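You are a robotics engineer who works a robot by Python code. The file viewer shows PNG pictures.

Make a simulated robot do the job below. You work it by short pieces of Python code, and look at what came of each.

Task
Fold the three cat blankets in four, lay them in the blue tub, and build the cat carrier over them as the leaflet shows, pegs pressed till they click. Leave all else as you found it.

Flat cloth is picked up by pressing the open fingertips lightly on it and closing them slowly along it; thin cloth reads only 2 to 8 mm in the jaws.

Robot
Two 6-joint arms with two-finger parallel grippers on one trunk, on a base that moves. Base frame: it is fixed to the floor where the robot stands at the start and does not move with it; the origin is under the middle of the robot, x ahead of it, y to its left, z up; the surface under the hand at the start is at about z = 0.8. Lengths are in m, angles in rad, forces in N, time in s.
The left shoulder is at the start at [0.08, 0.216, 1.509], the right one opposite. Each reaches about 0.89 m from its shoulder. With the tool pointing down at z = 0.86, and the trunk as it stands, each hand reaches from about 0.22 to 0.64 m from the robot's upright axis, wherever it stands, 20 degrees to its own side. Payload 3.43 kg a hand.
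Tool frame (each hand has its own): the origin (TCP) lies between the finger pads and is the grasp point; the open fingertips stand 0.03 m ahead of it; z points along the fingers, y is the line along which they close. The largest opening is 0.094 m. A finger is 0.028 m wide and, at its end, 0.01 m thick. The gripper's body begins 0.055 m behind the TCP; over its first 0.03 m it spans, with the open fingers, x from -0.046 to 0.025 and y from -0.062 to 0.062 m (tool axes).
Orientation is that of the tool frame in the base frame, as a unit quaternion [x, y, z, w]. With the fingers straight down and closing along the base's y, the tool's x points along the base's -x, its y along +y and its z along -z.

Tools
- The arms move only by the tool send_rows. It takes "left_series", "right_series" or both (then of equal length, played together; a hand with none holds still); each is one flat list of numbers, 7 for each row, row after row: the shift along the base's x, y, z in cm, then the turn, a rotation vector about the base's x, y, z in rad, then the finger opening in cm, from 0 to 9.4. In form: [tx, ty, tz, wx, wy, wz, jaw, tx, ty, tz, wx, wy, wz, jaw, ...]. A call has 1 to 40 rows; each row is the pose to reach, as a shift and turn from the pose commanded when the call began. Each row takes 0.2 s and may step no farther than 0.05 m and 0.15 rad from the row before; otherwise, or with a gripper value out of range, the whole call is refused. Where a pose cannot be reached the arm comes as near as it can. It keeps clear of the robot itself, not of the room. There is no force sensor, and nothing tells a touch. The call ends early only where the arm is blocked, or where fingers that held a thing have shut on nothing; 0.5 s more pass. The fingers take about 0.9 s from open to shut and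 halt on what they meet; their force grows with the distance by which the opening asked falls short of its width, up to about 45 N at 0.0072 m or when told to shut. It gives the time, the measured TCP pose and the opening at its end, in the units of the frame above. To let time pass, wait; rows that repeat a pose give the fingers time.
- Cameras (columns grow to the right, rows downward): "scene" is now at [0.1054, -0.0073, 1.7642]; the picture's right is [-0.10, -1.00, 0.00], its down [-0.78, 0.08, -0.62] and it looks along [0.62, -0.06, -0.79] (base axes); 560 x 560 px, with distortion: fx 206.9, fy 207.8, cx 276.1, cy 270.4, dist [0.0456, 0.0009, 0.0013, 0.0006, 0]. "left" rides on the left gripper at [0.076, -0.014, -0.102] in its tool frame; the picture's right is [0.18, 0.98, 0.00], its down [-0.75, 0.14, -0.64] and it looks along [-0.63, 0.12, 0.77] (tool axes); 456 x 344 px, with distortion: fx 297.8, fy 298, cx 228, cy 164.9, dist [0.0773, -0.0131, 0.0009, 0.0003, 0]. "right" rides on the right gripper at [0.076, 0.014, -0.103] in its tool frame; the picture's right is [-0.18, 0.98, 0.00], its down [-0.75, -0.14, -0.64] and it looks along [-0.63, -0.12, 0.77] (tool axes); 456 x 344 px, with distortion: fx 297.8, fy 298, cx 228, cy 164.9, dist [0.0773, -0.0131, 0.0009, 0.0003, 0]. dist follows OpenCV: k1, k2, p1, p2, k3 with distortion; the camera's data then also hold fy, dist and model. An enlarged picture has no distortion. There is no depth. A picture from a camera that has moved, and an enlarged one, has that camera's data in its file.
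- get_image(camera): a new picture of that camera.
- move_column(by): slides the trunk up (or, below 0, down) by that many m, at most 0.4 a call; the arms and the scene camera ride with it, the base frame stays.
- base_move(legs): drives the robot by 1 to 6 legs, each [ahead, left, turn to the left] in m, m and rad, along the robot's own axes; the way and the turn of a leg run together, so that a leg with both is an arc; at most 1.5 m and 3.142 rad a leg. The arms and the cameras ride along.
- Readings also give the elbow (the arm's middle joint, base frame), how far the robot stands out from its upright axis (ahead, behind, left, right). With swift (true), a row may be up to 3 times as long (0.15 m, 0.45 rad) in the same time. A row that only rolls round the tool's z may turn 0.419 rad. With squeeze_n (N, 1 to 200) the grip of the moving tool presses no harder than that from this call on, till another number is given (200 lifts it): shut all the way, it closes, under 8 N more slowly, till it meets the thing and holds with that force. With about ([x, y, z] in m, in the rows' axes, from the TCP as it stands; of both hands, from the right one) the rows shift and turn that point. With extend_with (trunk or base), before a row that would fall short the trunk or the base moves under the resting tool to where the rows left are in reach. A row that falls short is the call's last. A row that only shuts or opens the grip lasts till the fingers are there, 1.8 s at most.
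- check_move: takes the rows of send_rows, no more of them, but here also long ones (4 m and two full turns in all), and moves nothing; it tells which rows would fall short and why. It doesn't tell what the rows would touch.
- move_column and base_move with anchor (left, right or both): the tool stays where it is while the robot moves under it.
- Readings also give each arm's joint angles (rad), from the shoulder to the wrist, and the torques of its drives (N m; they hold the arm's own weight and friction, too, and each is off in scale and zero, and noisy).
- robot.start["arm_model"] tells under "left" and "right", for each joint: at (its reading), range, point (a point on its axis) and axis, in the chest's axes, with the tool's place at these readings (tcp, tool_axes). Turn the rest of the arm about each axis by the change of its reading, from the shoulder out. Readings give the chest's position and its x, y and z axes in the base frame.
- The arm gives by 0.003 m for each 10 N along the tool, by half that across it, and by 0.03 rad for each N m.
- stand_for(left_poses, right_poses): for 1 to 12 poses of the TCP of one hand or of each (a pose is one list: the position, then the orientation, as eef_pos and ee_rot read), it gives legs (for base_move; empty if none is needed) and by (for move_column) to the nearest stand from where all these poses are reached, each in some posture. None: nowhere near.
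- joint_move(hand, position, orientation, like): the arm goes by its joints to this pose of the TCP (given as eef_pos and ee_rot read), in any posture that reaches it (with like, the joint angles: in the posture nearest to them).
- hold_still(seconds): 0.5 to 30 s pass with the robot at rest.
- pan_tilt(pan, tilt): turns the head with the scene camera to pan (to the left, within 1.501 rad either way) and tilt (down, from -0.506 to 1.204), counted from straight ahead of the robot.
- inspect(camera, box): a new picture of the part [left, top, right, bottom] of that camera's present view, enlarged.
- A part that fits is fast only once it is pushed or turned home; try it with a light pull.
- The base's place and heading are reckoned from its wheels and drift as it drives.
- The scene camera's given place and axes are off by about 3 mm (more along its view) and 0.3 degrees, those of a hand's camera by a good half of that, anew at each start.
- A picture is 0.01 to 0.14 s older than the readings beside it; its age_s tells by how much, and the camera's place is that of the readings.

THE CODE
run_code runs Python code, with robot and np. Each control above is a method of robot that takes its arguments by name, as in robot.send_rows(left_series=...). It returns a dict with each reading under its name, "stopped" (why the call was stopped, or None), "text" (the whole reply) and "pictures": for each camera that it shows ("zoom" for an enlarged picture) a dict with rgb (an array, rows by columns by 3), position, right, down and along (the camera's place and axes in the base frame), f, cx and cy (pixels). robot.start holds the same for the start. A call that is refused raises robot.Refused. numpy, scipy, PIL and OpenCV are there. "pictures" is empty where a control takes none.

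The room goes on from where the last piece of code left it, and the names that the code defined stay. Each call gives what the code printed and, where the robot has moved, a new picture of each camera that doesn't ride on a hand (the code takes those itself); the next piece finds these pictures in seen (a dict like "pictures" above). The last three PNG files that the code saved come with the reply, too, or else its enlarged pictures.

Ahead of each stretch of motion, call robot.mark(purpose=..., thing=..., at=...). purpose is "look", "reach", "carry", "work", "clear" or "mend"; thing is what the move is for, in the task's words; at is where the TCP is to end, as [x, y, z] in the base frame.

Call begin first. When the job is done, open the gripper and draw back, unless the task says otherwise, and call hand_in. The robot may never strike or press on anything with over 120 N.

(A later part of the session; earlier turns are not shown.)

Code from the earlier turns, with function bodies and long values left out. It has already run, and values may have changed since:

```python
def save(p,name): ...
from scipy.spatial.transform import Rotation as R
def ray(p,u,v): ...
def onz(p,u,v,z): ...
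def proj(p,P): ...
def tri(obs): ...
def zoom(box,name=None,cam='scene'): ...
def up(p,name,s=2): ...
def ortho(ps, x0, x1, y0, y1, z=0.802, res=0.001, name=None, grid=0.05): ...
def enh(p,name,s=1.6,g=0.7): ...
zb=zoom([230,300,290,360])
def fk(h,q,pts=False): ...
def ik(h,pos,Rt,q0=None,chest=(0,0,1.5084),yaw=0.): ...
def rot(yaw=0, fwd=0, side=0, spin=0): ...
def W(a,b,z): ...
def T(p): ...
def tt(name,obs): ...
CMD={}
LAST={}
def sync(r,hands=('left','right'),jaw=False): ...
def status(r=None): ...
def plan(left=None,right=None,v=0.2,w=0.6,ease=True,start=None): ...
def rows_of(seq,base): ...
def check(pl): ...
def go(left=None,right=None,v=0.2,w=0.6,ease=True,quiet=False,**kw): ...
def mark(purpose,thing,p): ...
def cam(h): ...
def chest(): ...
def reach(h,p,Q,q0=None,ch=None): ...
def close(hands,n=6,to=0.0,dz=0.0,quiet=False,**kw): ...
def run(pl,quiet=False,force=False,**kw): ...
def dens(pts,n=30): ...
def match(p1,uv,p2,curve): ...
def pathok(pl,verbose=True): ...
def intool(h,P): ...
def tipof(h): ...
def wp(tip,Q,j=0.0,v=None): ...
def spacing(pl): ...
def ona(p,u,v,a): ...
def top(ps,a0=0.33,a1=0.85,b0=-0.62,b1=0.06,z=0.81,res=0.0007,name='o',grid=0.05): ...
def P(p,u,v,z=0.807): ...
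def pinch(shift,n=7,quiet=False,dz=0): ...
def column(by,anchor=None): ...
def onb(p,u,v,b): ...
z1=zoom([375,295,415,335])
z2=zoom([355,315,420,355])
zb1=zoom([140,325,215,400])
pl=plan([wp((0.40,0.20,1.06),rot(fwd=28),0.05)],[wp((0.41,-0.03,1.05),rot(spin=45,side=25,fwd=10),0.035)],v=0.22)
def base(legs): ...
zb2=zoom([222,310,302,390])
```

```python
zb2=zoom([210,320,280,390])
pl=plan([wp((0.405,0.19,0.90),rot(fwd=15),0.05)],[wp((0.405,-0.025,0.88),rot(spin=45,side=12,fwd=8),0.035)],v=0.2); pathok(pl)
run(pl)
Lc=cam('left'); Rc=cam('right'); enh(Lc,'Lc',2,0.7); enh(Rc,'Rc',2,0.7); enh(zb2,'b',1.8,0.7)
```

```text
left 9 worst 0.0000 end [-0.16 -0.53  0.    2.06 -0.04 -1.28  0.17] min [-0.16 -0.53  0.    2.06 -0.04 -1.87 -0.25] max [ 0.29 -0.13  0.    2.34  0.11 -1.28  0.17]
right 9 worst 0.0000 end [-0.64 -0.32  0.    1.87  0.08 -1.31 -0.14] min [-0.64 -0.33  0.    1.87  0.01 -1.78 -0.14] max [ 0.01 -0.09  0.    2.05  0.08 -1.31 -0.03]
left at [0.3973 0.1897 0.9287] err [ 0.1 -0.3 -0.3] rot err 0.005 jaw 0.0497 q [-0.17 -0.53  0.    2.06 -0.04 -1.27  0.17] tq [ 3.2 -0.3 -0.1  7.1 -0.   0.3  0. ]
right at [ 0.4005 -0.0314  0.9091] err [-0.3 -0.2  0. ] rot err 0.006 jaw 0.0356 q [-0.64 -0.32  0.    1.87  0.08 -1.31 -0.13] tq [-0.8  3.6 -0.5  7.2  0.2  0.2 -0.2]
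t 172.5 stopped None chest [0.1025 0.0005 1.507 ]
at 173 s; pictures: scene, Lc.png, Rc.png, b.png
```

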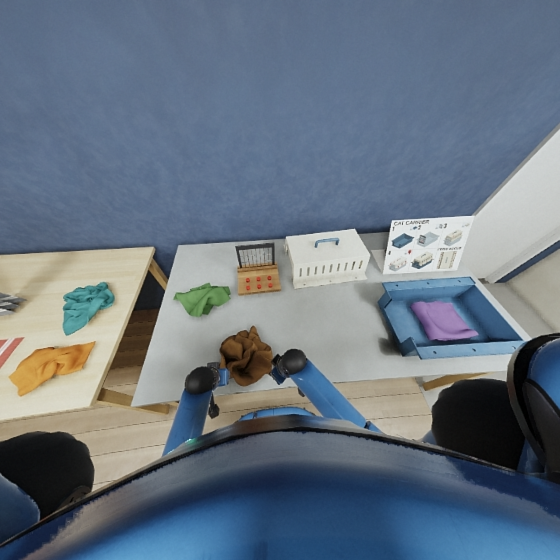

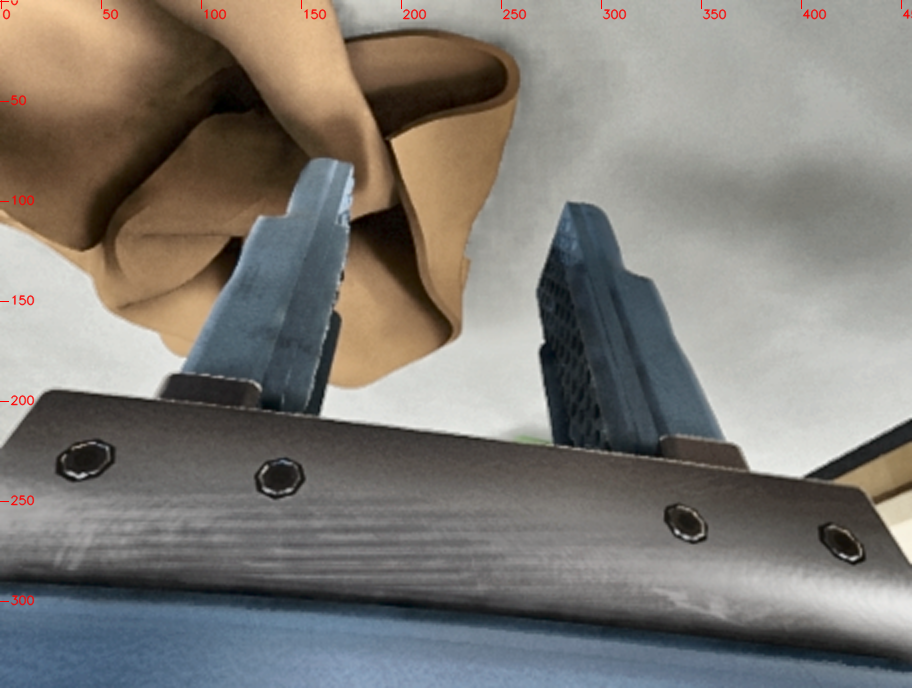

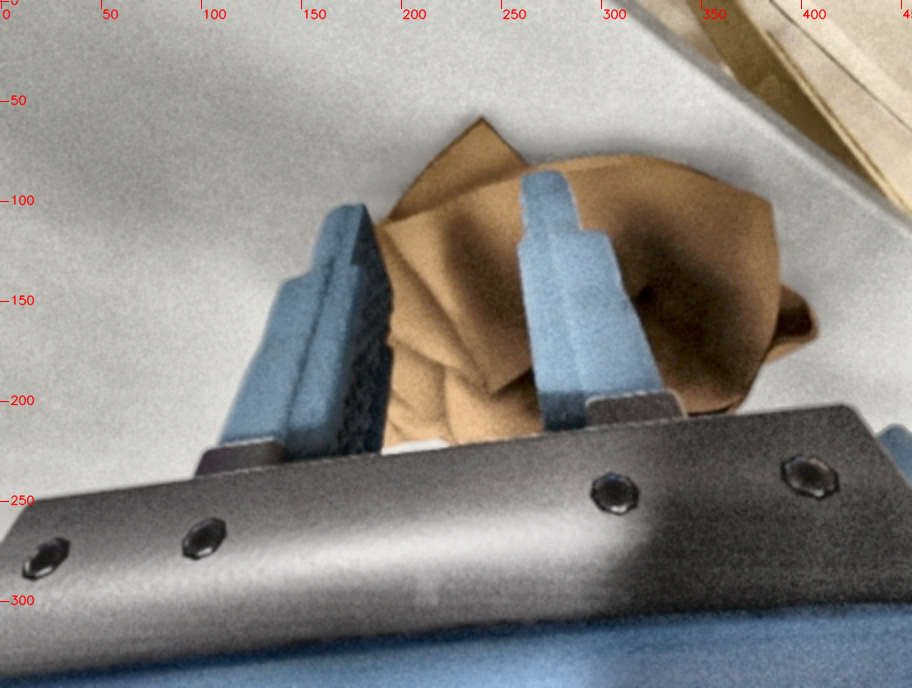

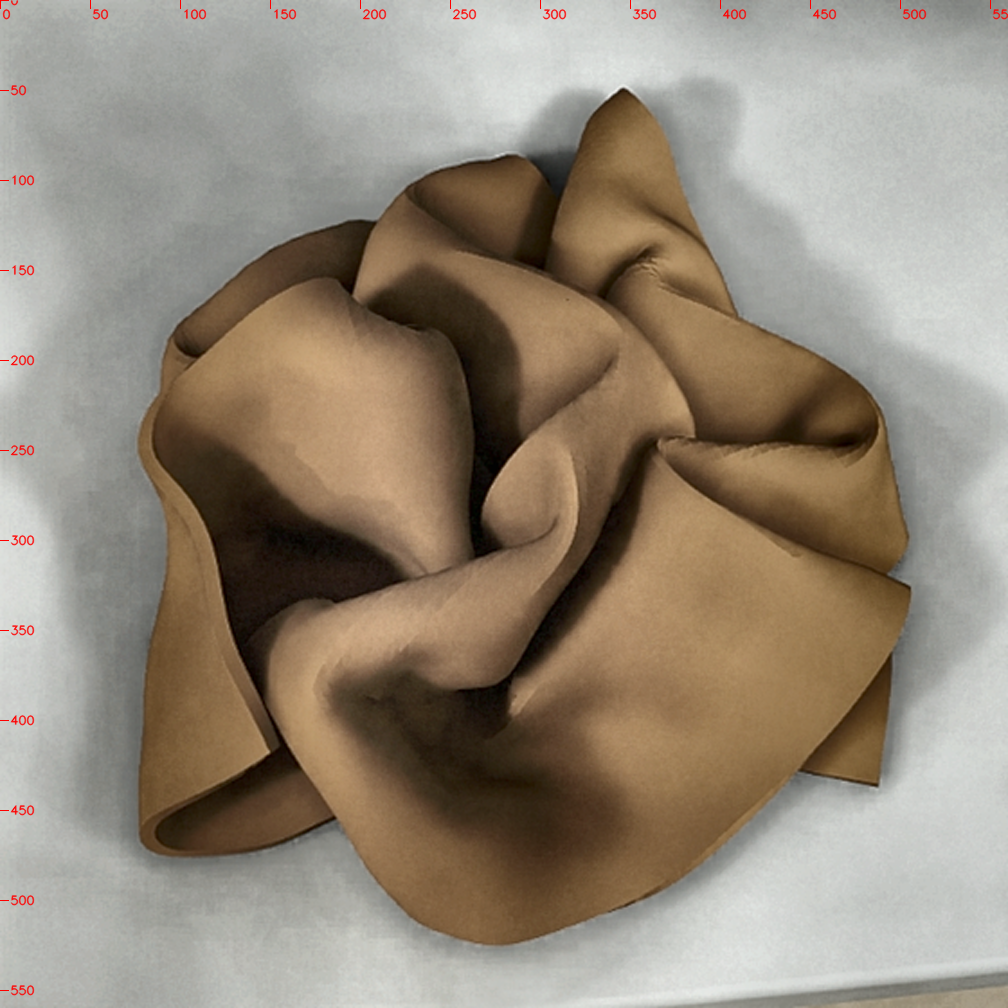

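```python
A=T(tt('A',[(zb2,150,417),(Lc,195,70)]))
tt('A3',[(zb2,150,417),(Lc,195,70),(zb,118,380)])
tt('curl',[(zb2,80,465),(Lc,258,38)])
tt('curl0',[(zb,40,425),(Lc,258,38)])
ed=[(150,417),(135,380),(122,345),(115,300),(95,275),(82,245),(88,220)]
for uv in [(200,88),(205,105),(210,125),(215,145),(226,165)]: print('edge',match(Lc,uv,zb2,ed))
ed=[(150,417),(120,433),(90,450),(80,465)]
for uv in [(210,64),(230,58),(250,50)]: print('edge2',match(Lc,uv,zb2,ed))
C=T(tt('C',[(zb2,488,436),(Rc,241,59)])); print(P(Rc,241,59,0.8065),P(Rc,263,82,0.8065),P(Rc,195,108,0.8065))
tt('B',[(zb2,505,326),(Rc,188,113)])
ed=[(505,326),(495,360),(470,397),(443,428),(400,472),(350,502)]
for uv in [(210,105),(235,95),(260,85),(290,78)]: print('flap',match(Rc,uv,zb2,ed))
```

```text
A T [0.427  0.1678 0.842 ] [0.0009, 0.0009]
A3 T [0.4267 0.1685 0.8428] [0.0016, 0.0002, 0.0014]
curl T [0.4137 0.2078 0.814 ] [0.0006, 0.0006]
curl0 T [0.4129 0.2087 0.816 ] [0.0006, 0.0006]
edge (array([0.4408, 0.1734, 0.8433]), 0.0001, array([138.1034, 387.6552]))
edge (array([0.453 , 0.1786, 0.8464]), 0.0, array([128.2759, 361.8966]))
edge (array([0.4735, 0.1848, 0.8464]), 0.0, array([118.3793, 321.7241]))
edge (array([0.4899, 0.1917, 0.8526]), 0.0, array([104.6552, 287.069 ]))
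edge (array([0.512 , 0.2047, 0.8555]), 0.0002, array([ 82., 245.]))
edge2 (array([0.4231, 0.1779, 0.8388]), 0.0, array([129.3103, 428.0345]))
edge2 (array([0.4191, 0.1905, 0.8343]), 0.0, array([105.5172, 441.2069]))
edge2 (array([0.4091, 0.2018, 0.8367]), 0.0, array([ 80.6897, 463.9655]))
C T [ 0.409  -0.0039  0.8103] [0.0007, 0.0007]
[ 0.4115 -0.0023  0.8065] [0.4189 0.0239 0.8065] [ 0.4668 -0.0087  0.8065]
B T [ 0.4594 -0.0179  0.8236] [0.0012, 0.0012]
flap (array([ 0.442 , -0.0107,  0.8283]), 0.0001, array([495.6897, 357.6552]))
flap (array([0.428 , 0.0014, 0.8252]), 0.0002, array([475.1724, 389.3448]))
flap (array([0.4158, 0.0158, 0.8187]), 0.0001, array([449.5172, 420.5172]))
flap (array([0.4021, 0.0333, 0.8153]), 0.0002, array([417.7931, 453.7931]))
at 173 s; pictures: none, as the robot has not moved
```

```python
QA=rot(yaw=12,side=25); dA=QA[:,2]; yA=QA[:,1]
E=np.array([0.448,0.1765,0.845]); tA=E+0.027*dA+0.013*yA
dg=np.array([np.cos(np.radians(36)),np.sin(np.radians(36)),0]); QC=rot(spin=126)
C=np.array([0.411,-0.003,0]); print(dA,yA,tA)
s0=C+(0.002-0.018)*dg
pl=plan([wp(tA-0.06*dA,QA,0.036),wp(tA-0.035*dA,QA,0.036)],[wp(s0+[0,-0.02,0.865],rot(spin=110,side=8),0.036),wp(s0+[0,-0.015,0.85],rot(spin=126,side=8),0.036)],v=0.1,w=0.7); pathok(pl)
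mark('reach','brown cat blanket corners',tA-0.03*dA)
run(pl)
Lc=cam('left'); Rc=cam('right'); enh(Lc,'Lc',2,0.7); enh(Rc,'Rc',2,0.7)
```

```text
[-0.0879  0.4134 -0.9063] [-0.1884  0.8865  0.4226] [0.4432 0.1992 0.826 ]
left 13 worst 0.0000 end [-0.43 -0.1   0.    1.56 -0.35 -1.72  0.63] min [-0.45 -0.52  0.    1.56 -0.35 -1.79  0.2 ] max [-0.19 -0.09  0.    2.06 -0.06 -1.29  0.63]
right 13 worst 0.0000 end [-0.62 -0.23  0.    1.72  0.11 -1.41 -1.59] min [-0.64 -0.32  0.    1.72  0.09 -1.45 -1.59] max [-0.6  -0.23  0.    1.87  0.13 -1.32 -0.18]
left at [0.449  0.1716 0.8852] err [ 0.1 -0.7  0.3] rot err 0.003 jaw 0.0367 q [-0.43 -0.1   0.    1.56 -0.35 -1.72  0.63] tq [ 3.   6.6  0.1  5.8 -0.5 -0.1  0. ]
right at [ 0.3983 -0.0318  0.88  ] err [ 0.2 -0.2  0.3] rot err 0.004 jaw 0.0356 q [-0.62 -0.24  0.    1.72  0.12 -1.41 -1.6 ] tq [-1.3  4.4 -0.6  6.7  0.  -0.1 -0.1]
t 175.6 stopped None chest [0.1024 0.0004 1.507 ]
at 176 s; pictures: scene, Lc.png, Rc.png
```

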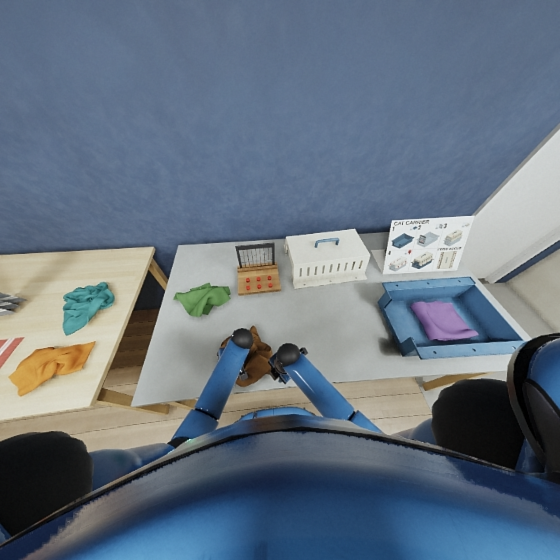

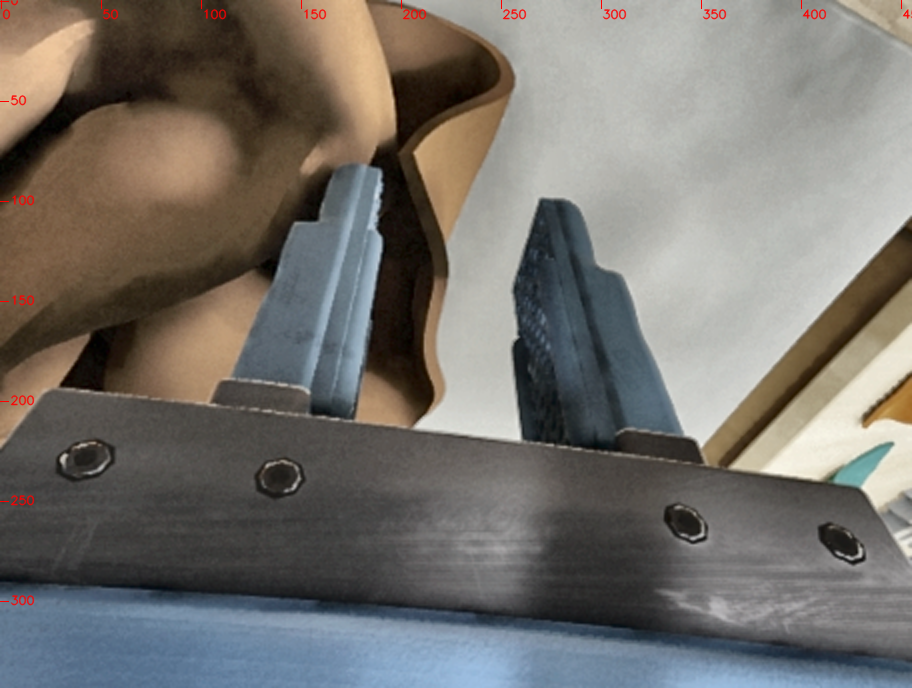

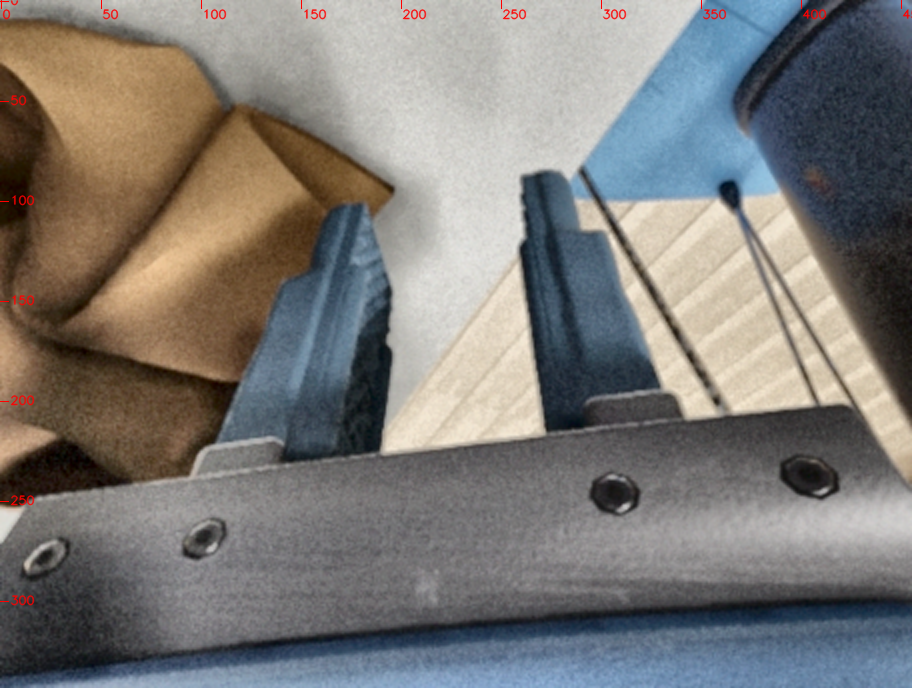

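```python
print(tt('C',[(zb2,488,436),(Rc,196.5,94)]))
go([wp(tA-0.001*yA,QA,0.036)],v=0.06,quiet=True)
Lb=cam('left')
pinch({'left':-0.002*yA},n=4)
Lc=cam('left'); enh(Lb,'Lb',1.6,0.7); enh(Lc,'Lc',1.6,0.7)
```

```text
C T [ 0.4106 -0.0029  0.8069] [0.0017, 0.0017]
[ 0.4064 -0.0589  0.8069]
left at [0.4466 0.1837 0.8521] err [ 0.2 -0.4  0.2] rot err 0.004 jaw 0.0000 q [-0.4  -0.09  0.    1.44 -0.36 -1.61  0.64] tq [ 2.7  6.6 -0.   6.  -0.5 -0.2  0. ]
right at [ 0.3983 -0.0318  0.88  ] err [ 0.2 -0.2  0.3] rot err 0.004 jaw 0.0356 q [-0.62 -0.24  0.    1.72  0.12 -1.41 -1.6 ] tq [-1.2  4.1 -0.8  7.2  0.1  0.1 -0.1]
t 180.4 stopped None chest [0.1025 0.0006 1.507 ]
at 180 s; pictures: scene, Lb.png, Lc.png
```

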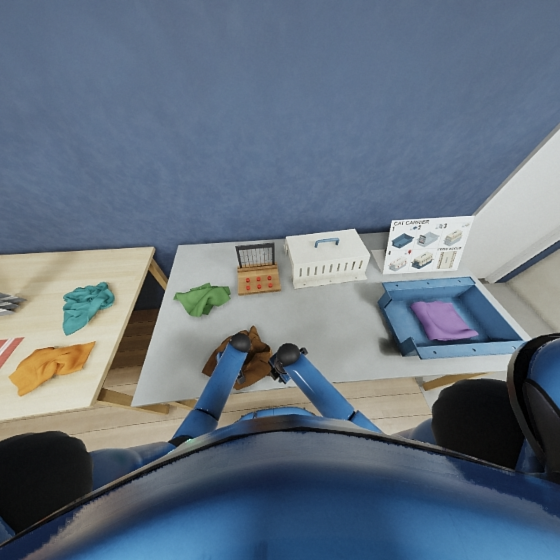

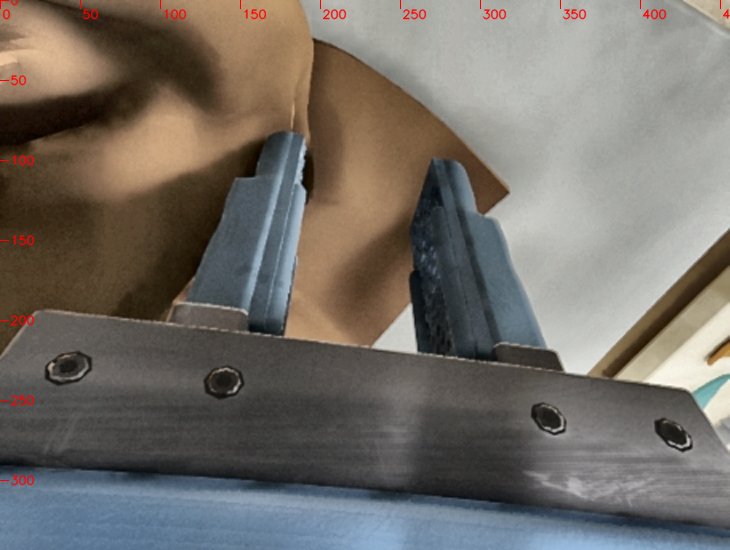

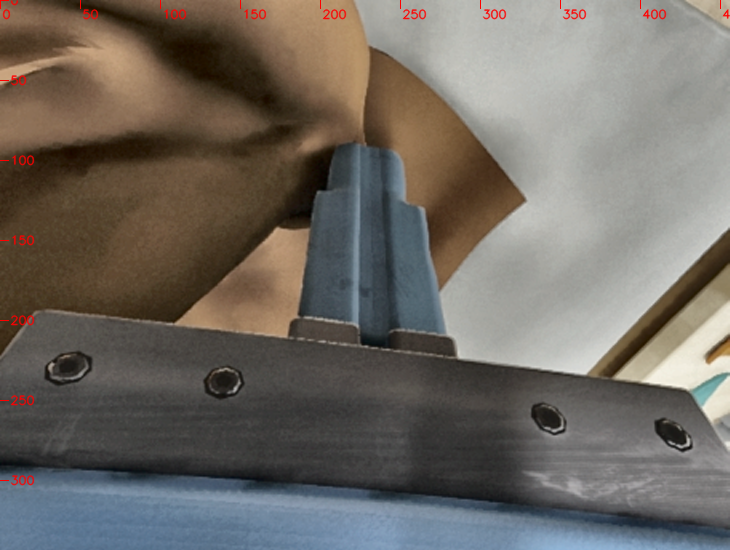

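```python
A=P(Lc,328,125,0.807); e1=P(Lc,285,75,0.807); e2=P(Lc,276,180,0.807); print(A,e1,e2)
def diag(c,e1,e2):
    a=(e1-c)[:2]; b=(e2-c)[:2]; d=a/np.linalg.norm(a)+b/np.linalg.norm(b); d/=np.linalg.norm(d)
    return np.array([d[0],d[1],0]),np.degrees(np.arctan2(d[1],d[0]))
dgA,azA=diag(A,e1,e2); print(dgA,azA)
```

```text
[0.452  0.2982 0.807 ] [0.4238 0.2362 0.807 ] [0.507  0.2797 0.807 ]
[ 0.3984 -0.9172  0.    ] -66.52109568870424
at 180 s; pictures: none, as the robot has not moved
```

```python
QA=rot(spin=azA+90); gA=A+0.036*dgA; gA[2]=0.8058
mark('reach','brown cat blanket corner',gA+[0,0,0.03])
pl=plan([wp(tipof('left')+[0,0.004,0.03],rot(yaw=14,side=18),0.01),wp(gA+[0,-0.012,0.05],rot(spin=azA+90,side=5),0.045),wp(gA+[0,0,0.018],QA,0.045),wp(gA,QA,0.045,0.04)],v=0.11); pathok(pl)
run(pl)
Lb=cam('left')
pinch({'left':0.016*dgA},n=7)
Lc=cam('left'); Rc=cam('right'); enh(Lb,'Lb',1.6,0.7); enh(Lc,'Lc',1.6,0.7); enh(Rc,'Rc',2,0.7)
```

```text
left 11 worst 0.0000 end [ 0.17 -0.14  0.    1.5  -0.   -1.36  0.24] min [-0.38 -0.18  0.    1.48 -0.34 -1.65  0.24] max [ 0.17 -0.1   0.    1.69 -0.   -1.36  0.62]
left at [0.4664 0.2651 0.836 ] err [ 0.  -0.1  0.2] rot err 0.006 jaw 0.0454 q [ 0.17 -0.14  0.    1.5  -0.   -1.37  0.24] tq [ 2.8  6.3 -0.   6.  -0.1  0.2  0. ]
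right at [ 0.3982 -0.0317  0.8798] err [ 0.1 -0.1  0.1] rot err 0.004 jaw 0.0356 q [-0.62 -0.24  0.    1.72  0.12 -1.41 -1.59] tq [-1.   4.2 -0.7  7.2  0.1  0.1 -0. ]
t 183.0 stopped None chest [0.1027 0.0006 1.507 ]
left at [0.4725 0.2503 0.8357] err [-0.2 -0.2 -0.1] rot err 0.006 jaw 0.0022 q [ 0.11 -0.13  0.    1.49 -0.   -1.37  0.3 ] tq [ 2.8  5.6  0.   6.2  0.   0.1 -0. ]
right at [ 0.3981 -0.0317  0.8798] err [ 0.  -0.2  0.1] rot err 0.004 jaw 0.0356 q [-0.62 -0.24  0.    1.72  0.12 -1.41 -1.59] tq [-1.4  4.4 -0.7  6.9  0.1  0.1 -0. ]
t 184.9 stopped None chest [0.1025 0.0006 1.507 ]
at 185 s; pictures: scene, Lb.png, Lc.png, Rc.png
```

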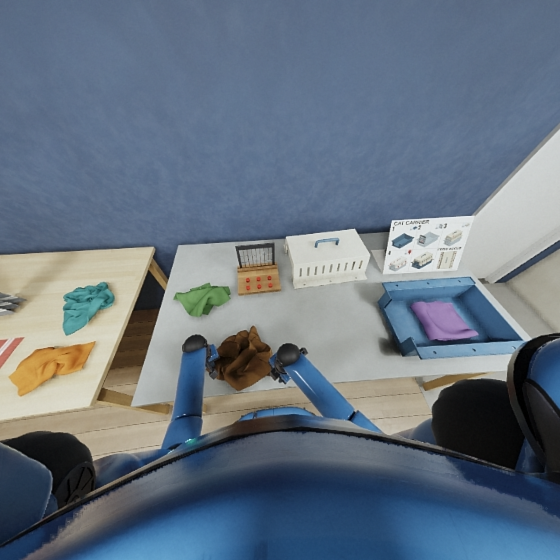

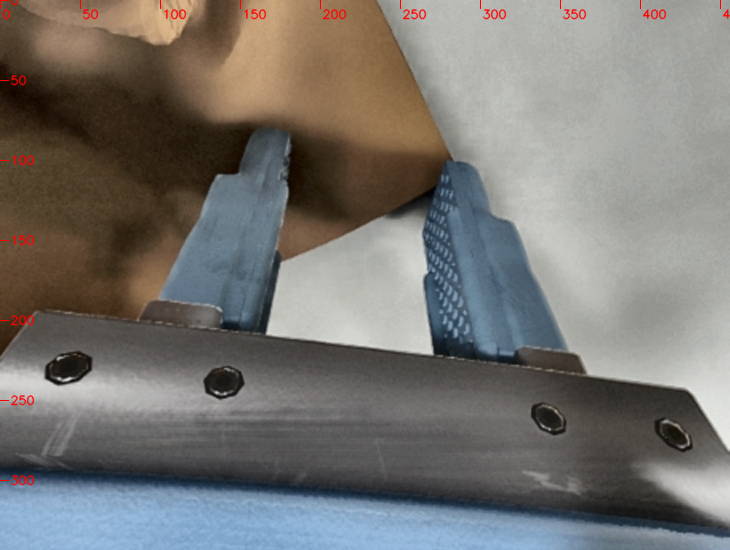

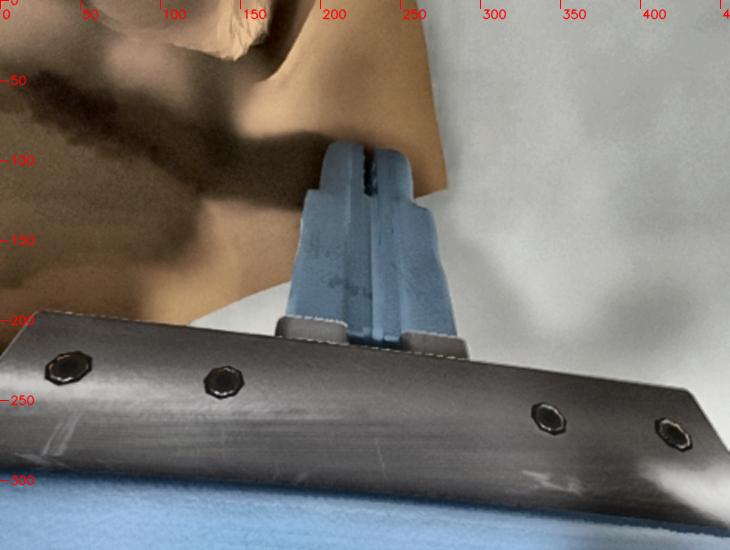

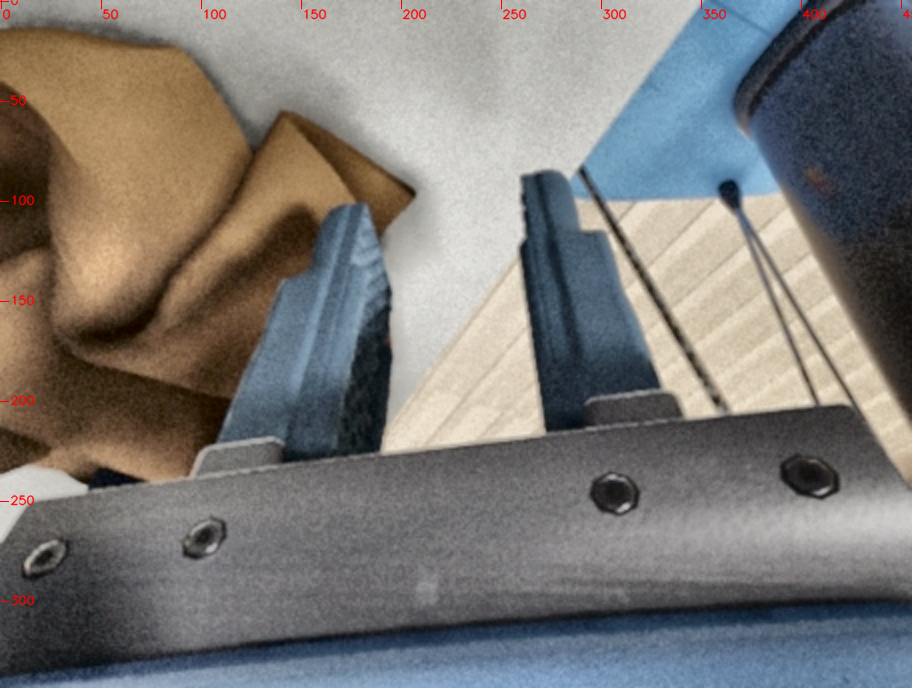

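```python
A=P(Lc,280,118,0.8055); e1=P(Lc,262,5,0.8055); e2=P(Lc,120,202,0.8055); print(A,e1,e2)
dgA,azA=diag(A,e1,e2); print(dgA,azA)
QA=rot(spin=azA+90); gA=A+0.0395*dgA; gA[2]=0.8027
mark('mend','brown cat blanket corner',gA+[0,0,0.03])
go([wp(tipof('left')+[0,0,0.009],CMD['left'][1],0.004),wp(gA+[0,0,0.014],QA,0.05),wp(gA+[0,0,0.010],QA,0.05),wp(gA,QA,0.05,0.03)],v=0.06)
Lb=cam('left')
pinch({'left':0.012*dgA},n=8)
Lc=cam('left'); Rc=cam('right'); enh(Lb,'Lb',1.6,0.7); enh(Lc,'Lc',1.6,0.7); enh(Rc,'Rc',2,0.7)
```

```text
[0.4595 0.2737 0.8055] [0.4245 0.2341 0.8055] [0.5642 0.2291 0.8055]
[ 0.2203 -0.9754  0.    ] -77.27584672892468
left at [0.4682 0.2343 0.8343] err [ 0.  -0.9  1.6] rot err 0.005 jaw 0.0505 q [ 0.06 -0.14  0.    1.5  -0.   -1.36  0.17] tq [ 2.5  5.5  0.1  5.  -0.   0.2  0. ]
right at [ 0.3979 -0.0319  0.88  ] err [-0.2 -0.3  0.3] rot err 0.004 jaw 0.0356 q [-0.62 -0.24  0.    1.72  0.12 -1.41 -1.59] tq [-1.3  4.3 -0.8  6.9  0.2  0.1 -0.1]
t 186.9 stopped None chest [0.1021 0.0004 1.5071]
left at [0.4706 0.2235 0.8344] err [-0.2 -0.   1.7] rot err 0.005 jaw 0.0070 q [ 0.02 -0.14  0.    1.5  -0.   -1.36  0.2 ] tq [ 2.6  4.8 -0.1  5.4  0.2  0.1  0. ]
right at [ 0.3979 -0.0318  0.8799] err [-0.2 -0.2  0.2] rot err 0.004 jaw 0.0356 q [-0.62 -0.24  0.    1.72  0.12 -1.41 -1.59] tq [-0.8  4.1 -0.6  6.8  0.1  0.1 -0. ]
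t 189.0 stopped None chest [0.1022 0.0007 1.507 ]
at 189 s; pictures: scene, Lb.png, Lc.png, Rc.png
```

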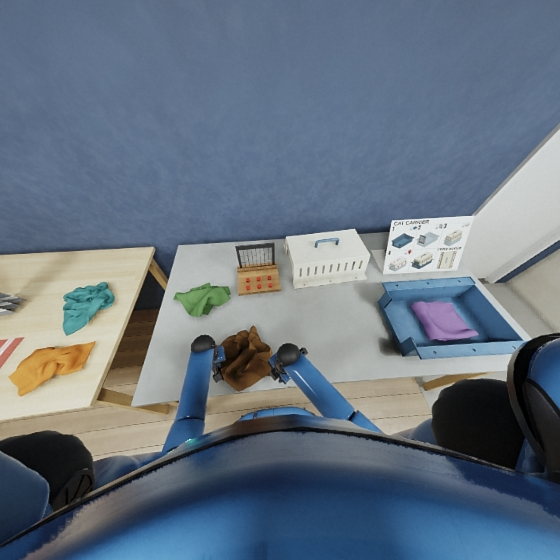

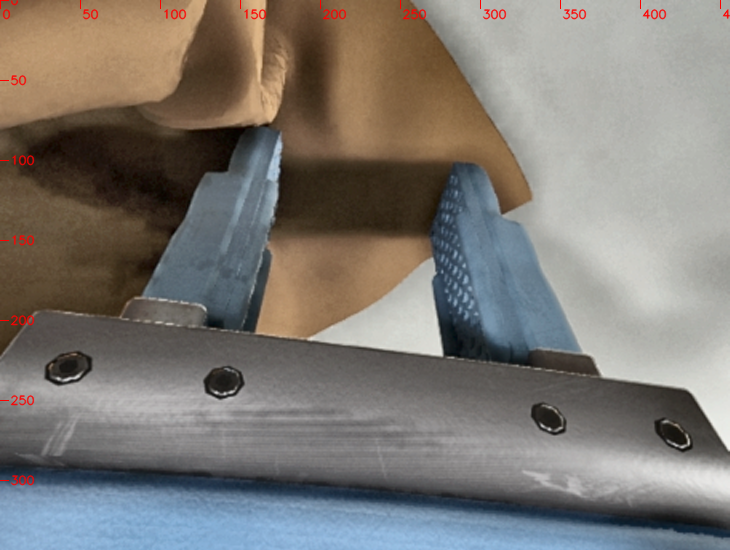

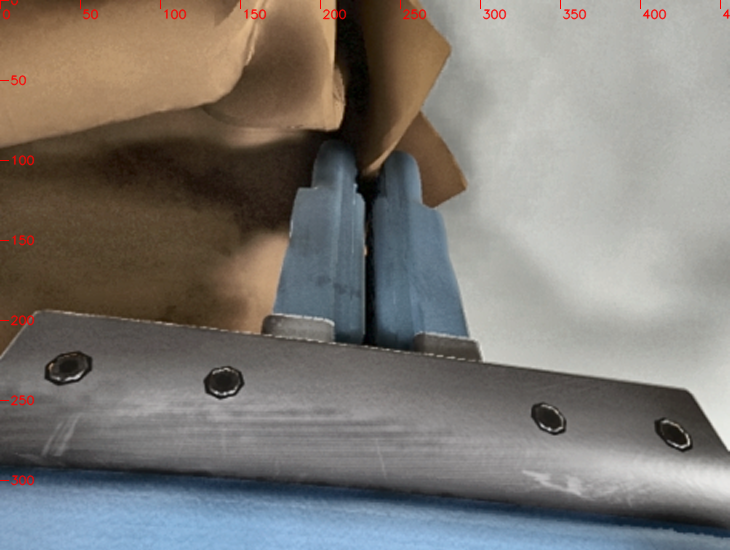

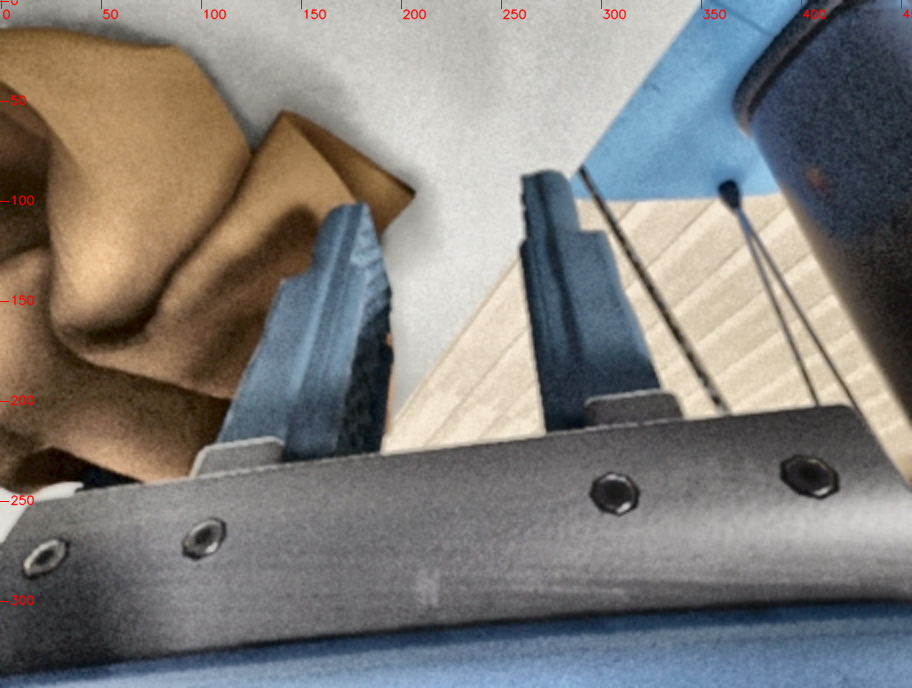

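```python
C=P(Rc,208,97,0.806); e1=P(Rc,192,117,0.806); e2=P(Rc,170,76,0.808); print(C,e1,e2,diag(C,e1,e2))
dg,azC=diag(C,e1,e2); azC=36; dg=np.array([np.cos(np.radians(azC)),np.sin(np.radians(azC)),0]); QC=rot(spin=90+azC)
C[2]=0
s0=C+(0.0-0.02)*dg; s1=C+(0.010+0.02)*dg
mark('reach','brown cat blanket second corner',s1+[0,0,0.833])
go(right=[wp(s0+[0,0,0.825],QC,0.04),wp(s0+0.006*dg+[0,0,0.811],QC,0.04,0.05),wp(s1+[0,0,0.8105],QC,0.04,0.04)],v=0.08)
Rc=cam('right'); enh(Rc,'Rc',2,0.7)
```

```text
[ 0.404  -0.0028  0.806 ] [0.4077 0.0178 0.806 ] [ 0.4309 -0.0072  0.808 ] (array([0.8163, 0.5776, 0.    ]), np.float64(35.281507091380945))
left at [0.4705 0.2234 0.8344] err [-0.3 -0.1  1.7] rot err 0.005 jaw 0.0070 q [ 0.02 -0.14  0.    1.5  -0.   -1.36  0.2 ] tq [ 2.6  5.1 -0.2  4.9  0.1  0.2  0. ]
right at [0.4279 0.0142 0.8402] err [-0.4 -0.7 -0.3] rot err 0.002 jaw 0.0397 q [-0.75 -0.02  0.    1.39  0.   -1.37 -1.45] tq [-1.   7.8 -0.7  6.8 -0.   0.   0. ]
t 191.8 stopped None chest [0.1022 0.0006 1.507 ]
at 192 s; pictures: scene, Rc.png
```

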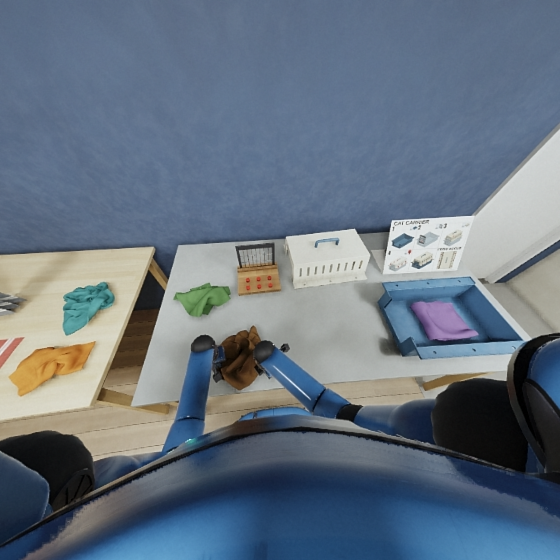

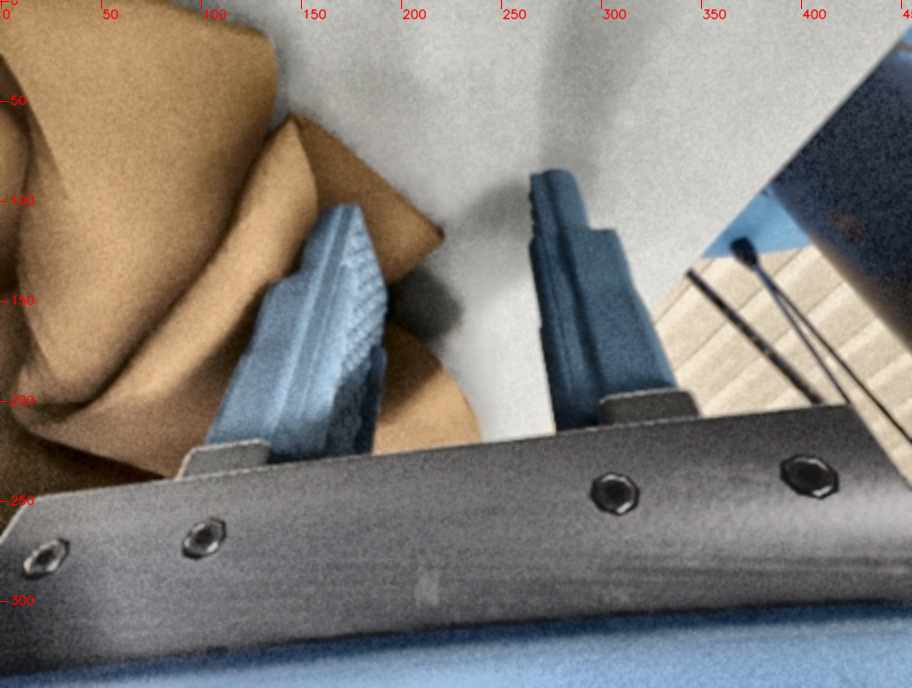

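```python
t=tipof('right'); t[2]=0.8028
mark('work','brown cat blanket second corner',t+[-0.02,-0.10,0.03])
go(right=[wp(t,QC,0.04,0.03)],quiet=True)
go(right=[wp(t+[-0.018,-0.095,0],QC,0.04)],v=0.06)
Rc=cam('right'); enh(Rc,'Rc',2,0.7)
z=zoom([205,315,305,415]); enh(z,'z',1.8,0.7)
```

```text
left at [0.4704 0.2232 0.8344] err [-0.4 -0.2  1.7] rot err 0.005 jaw 0.0070 q [ 0.02 -0.14  0.    1.5  -0.   -1.36  0.2 ] tq [ 2.6  4.9 -0.   5.2  0.   0.1  0. ]
right at [ 0.4101 -0.0796  0.8342] err [-0.2  0.5  1.4] rot err 0.008 jaw 0.0397 q [-0.53 -0.21  0.    1.56  0.   -1.34 -1.67] tq [-0.3  3.5 -0.6  5.1 -0.3 -0.3 -0.1]
t 195.1 stopped None chest [0.102  0.0007 1.507 ]
at 195 s; pictures: scene, Rc.png, z.png
```

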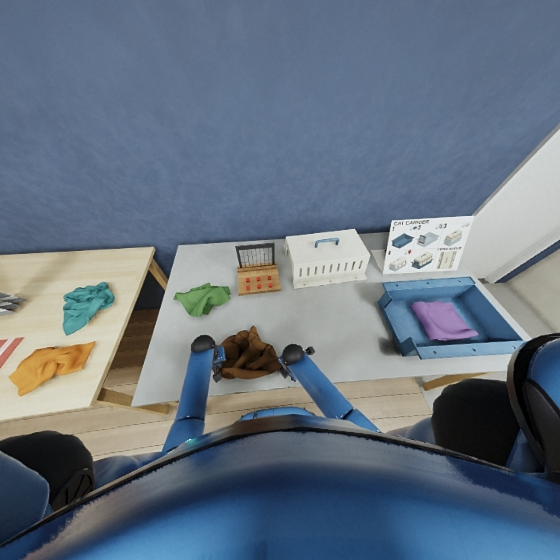

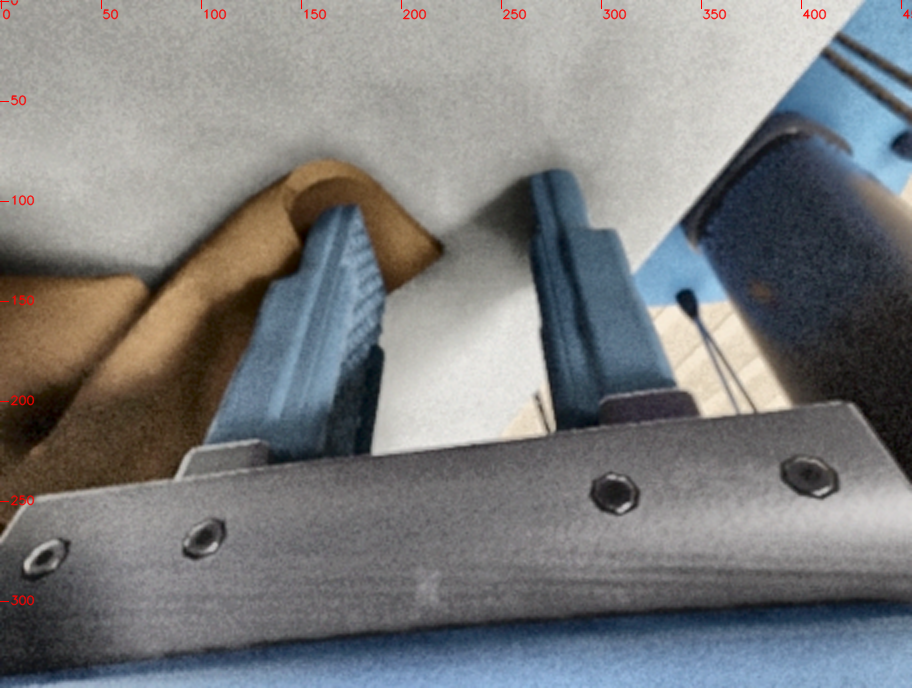

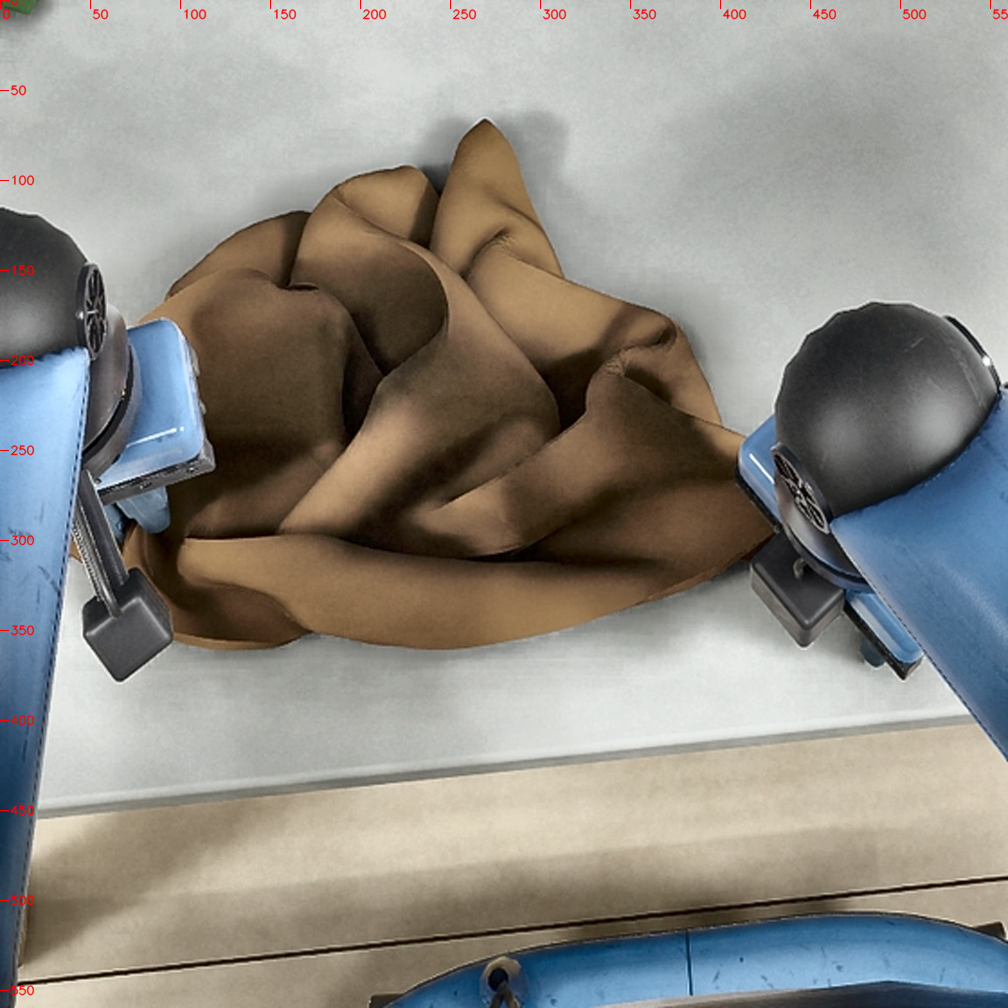

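```python
pin=tipof('right')+0.02*dg
seq=[]
for gap,tl in [(0.034,2),(0.028,4),(0.024,5),(0.020,5.5),(0.016,6),(0.012,6.5),(0.008,7),(0.003,7),(0.0,7),(0.0,7)]:
    Q=R.from_rotvec(np.cross([0,0,-1.],dg)*np.radians(tl)).as_matrix()@QC
    y=Q[:,1]*np.sign(Q[:,1]@dg)
    seq.append(list(wp(pin-max(gap,0.004)/2*y,Q,gap)[:3]))
print(seq[-1][1][:,2],dg)
mark('reach','brown cat blanket second corner',seq[-1][0])
run({'right':seq})
Rc=cam('right'); enh(Rc,'Rc',2,0.7)
```

```text
[ 0.0986  0.0716 -0.9925] [0.809  0.5878 0.    ]
left at [0.4704 0.2232 0.8344] err [-0.4 -0.2  1.7] rot err 0.005 jaw 0.0067 q [ 0.02 -0.14  0.    1.5  -0.   -1.35  0.2 ] tq [2.5 4.9 0.  5.2 0.1 0.1 0. ]
right at [ 0.4218 -0.0718  0.8339] err [-0.2 -0.   1.6] rot err 0.006 jaw 0.0000 q [-0.53 -0.23  0.    1.57  0.01 -1.21 -1.67] tq [-0.9  3.2 -0.9  5.6  0.   0.  -0. ]
t 198.0 stopped None chest [0.1019 0.0005 1.507 ]
at 198 s; pictures: scene, Rc.png
```

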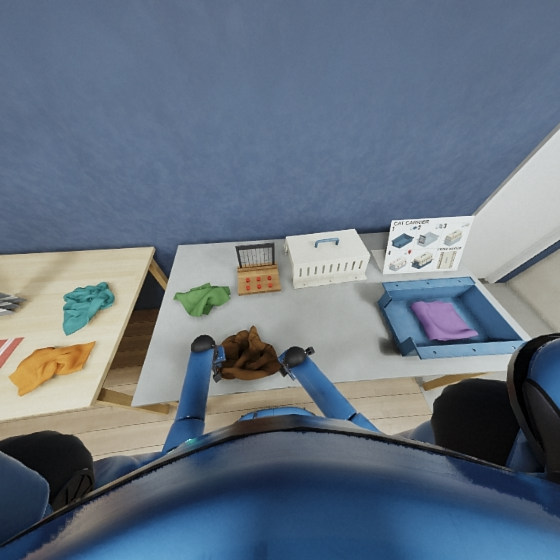

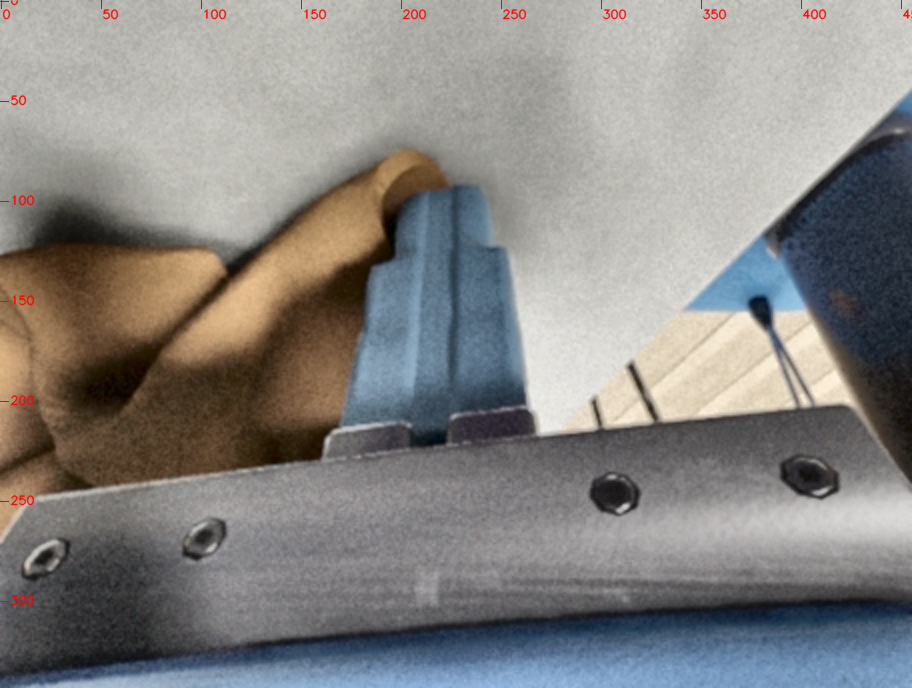

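```python
t=tipof('right')
mark('mend','brown cat blanket second corner',t+[0,-0.02,0.08])
go(right=[wp(t+[-0.003,-0.006,0.02],CMD['right'][1],0.005),wp(t+[-0.005,-0.035,0.05],rot(spin=100,side=10),0.055)],v=0.1)
Rc=cam('right'); enh(Rc,'Rc',2,0.7)
z=zoom([250,335,305,390]); enh(z,'z',1.6,0.7)
```

```text
left at [0.4704 0.2232 0.8344] err [-0.4 -0.2  1.7] rot err 0.005 jaw 0.0070 q [ 0.02 -0.14  0.    1.5  -0.   -1.36  0.2 ] tq [ 2.5  4.9 -0.2  5.3  0.   0.1  0. ]
right at [ 0.4197 -0.1099  0.882 ] err [-0.1 -0.1 -0.1] rot err 0.006 jaw 0.0556 q [-0.29 -0.28  0.    1.77  0.16 -1.43 -1.48] tq [-1.2  3.3 -0.8  7.   0.1 -0.1 -0.1]
t 200.4 stopped None chest [0.1022 0.0005 1.507 ]
at 200 s; pictures: scene, Rc.png, z.png
```

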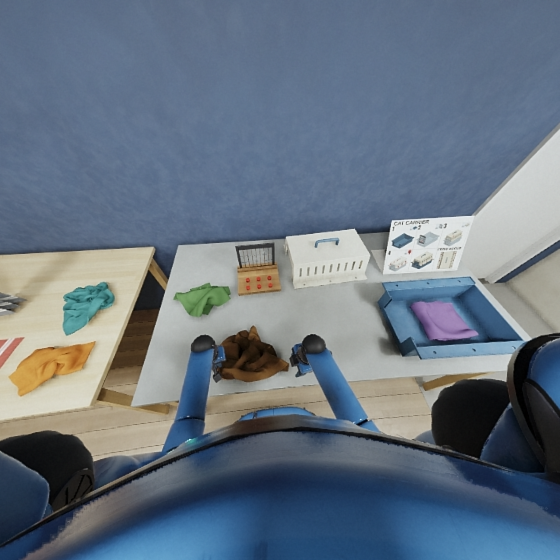

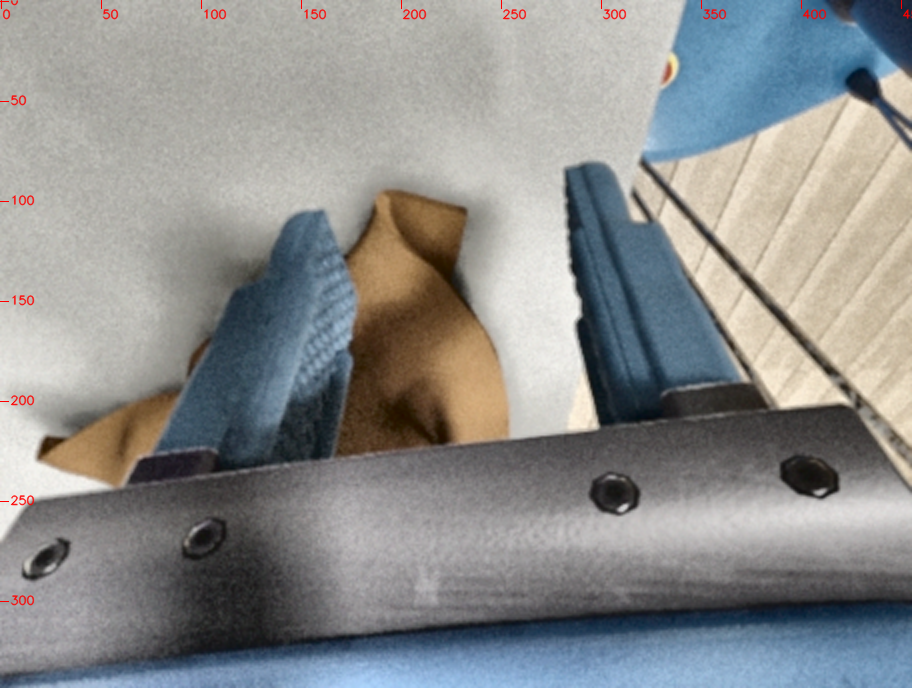

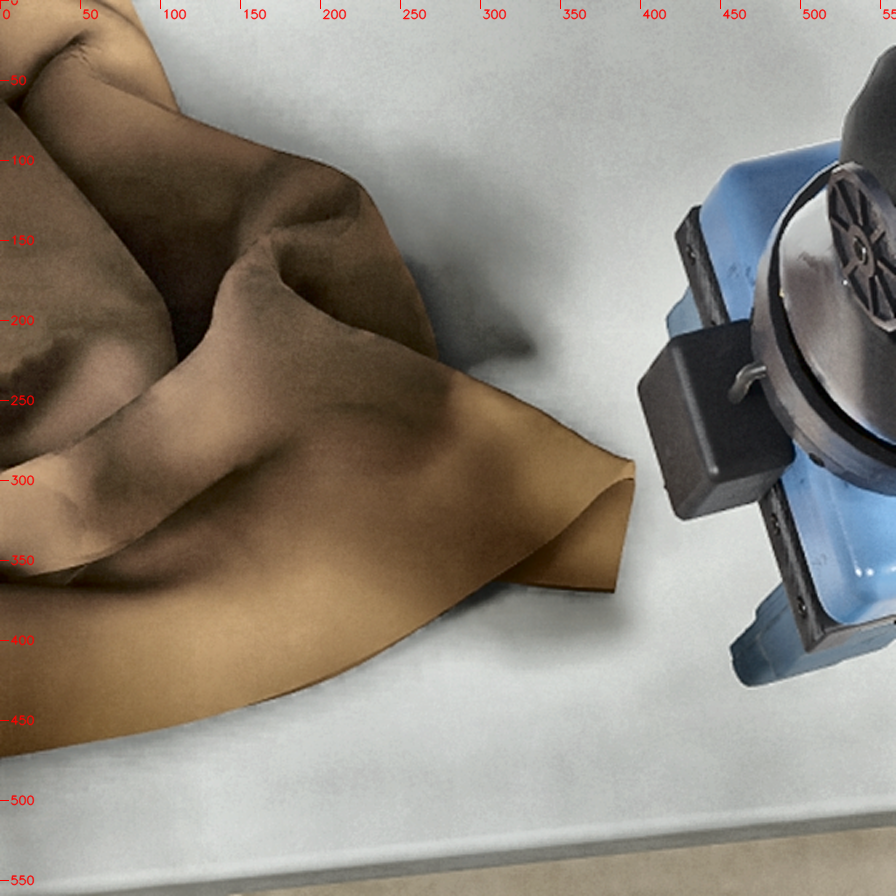

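```python
C=T(tt('C',[(z,384,370),(Rc,233,104)])); B=T(tt('B',[(z,396,292),(Rc,191,95)])); X=T(tt('x',[(z,315,363),(Rc,227,138)]))
print(match(Rc,(174,127),z,[(396,292),(340,255),(275,225)]))
```

```text
C T [ 0.4161 -0.0752  0.8049] [0.0012, 0.0012]
B T [ 0.4446 -0.0843  0.8075] [0.0003, 0.0003]
x T [ 0.4205 -0.0467  0.8091] [0.0012, 0.0012]
(array([ 0.4582, -0.0634,  0.8155]), 0.0001, array([343.8621, 257.5517]))
at 200 s; pictures: none, as the robot has not moved
```

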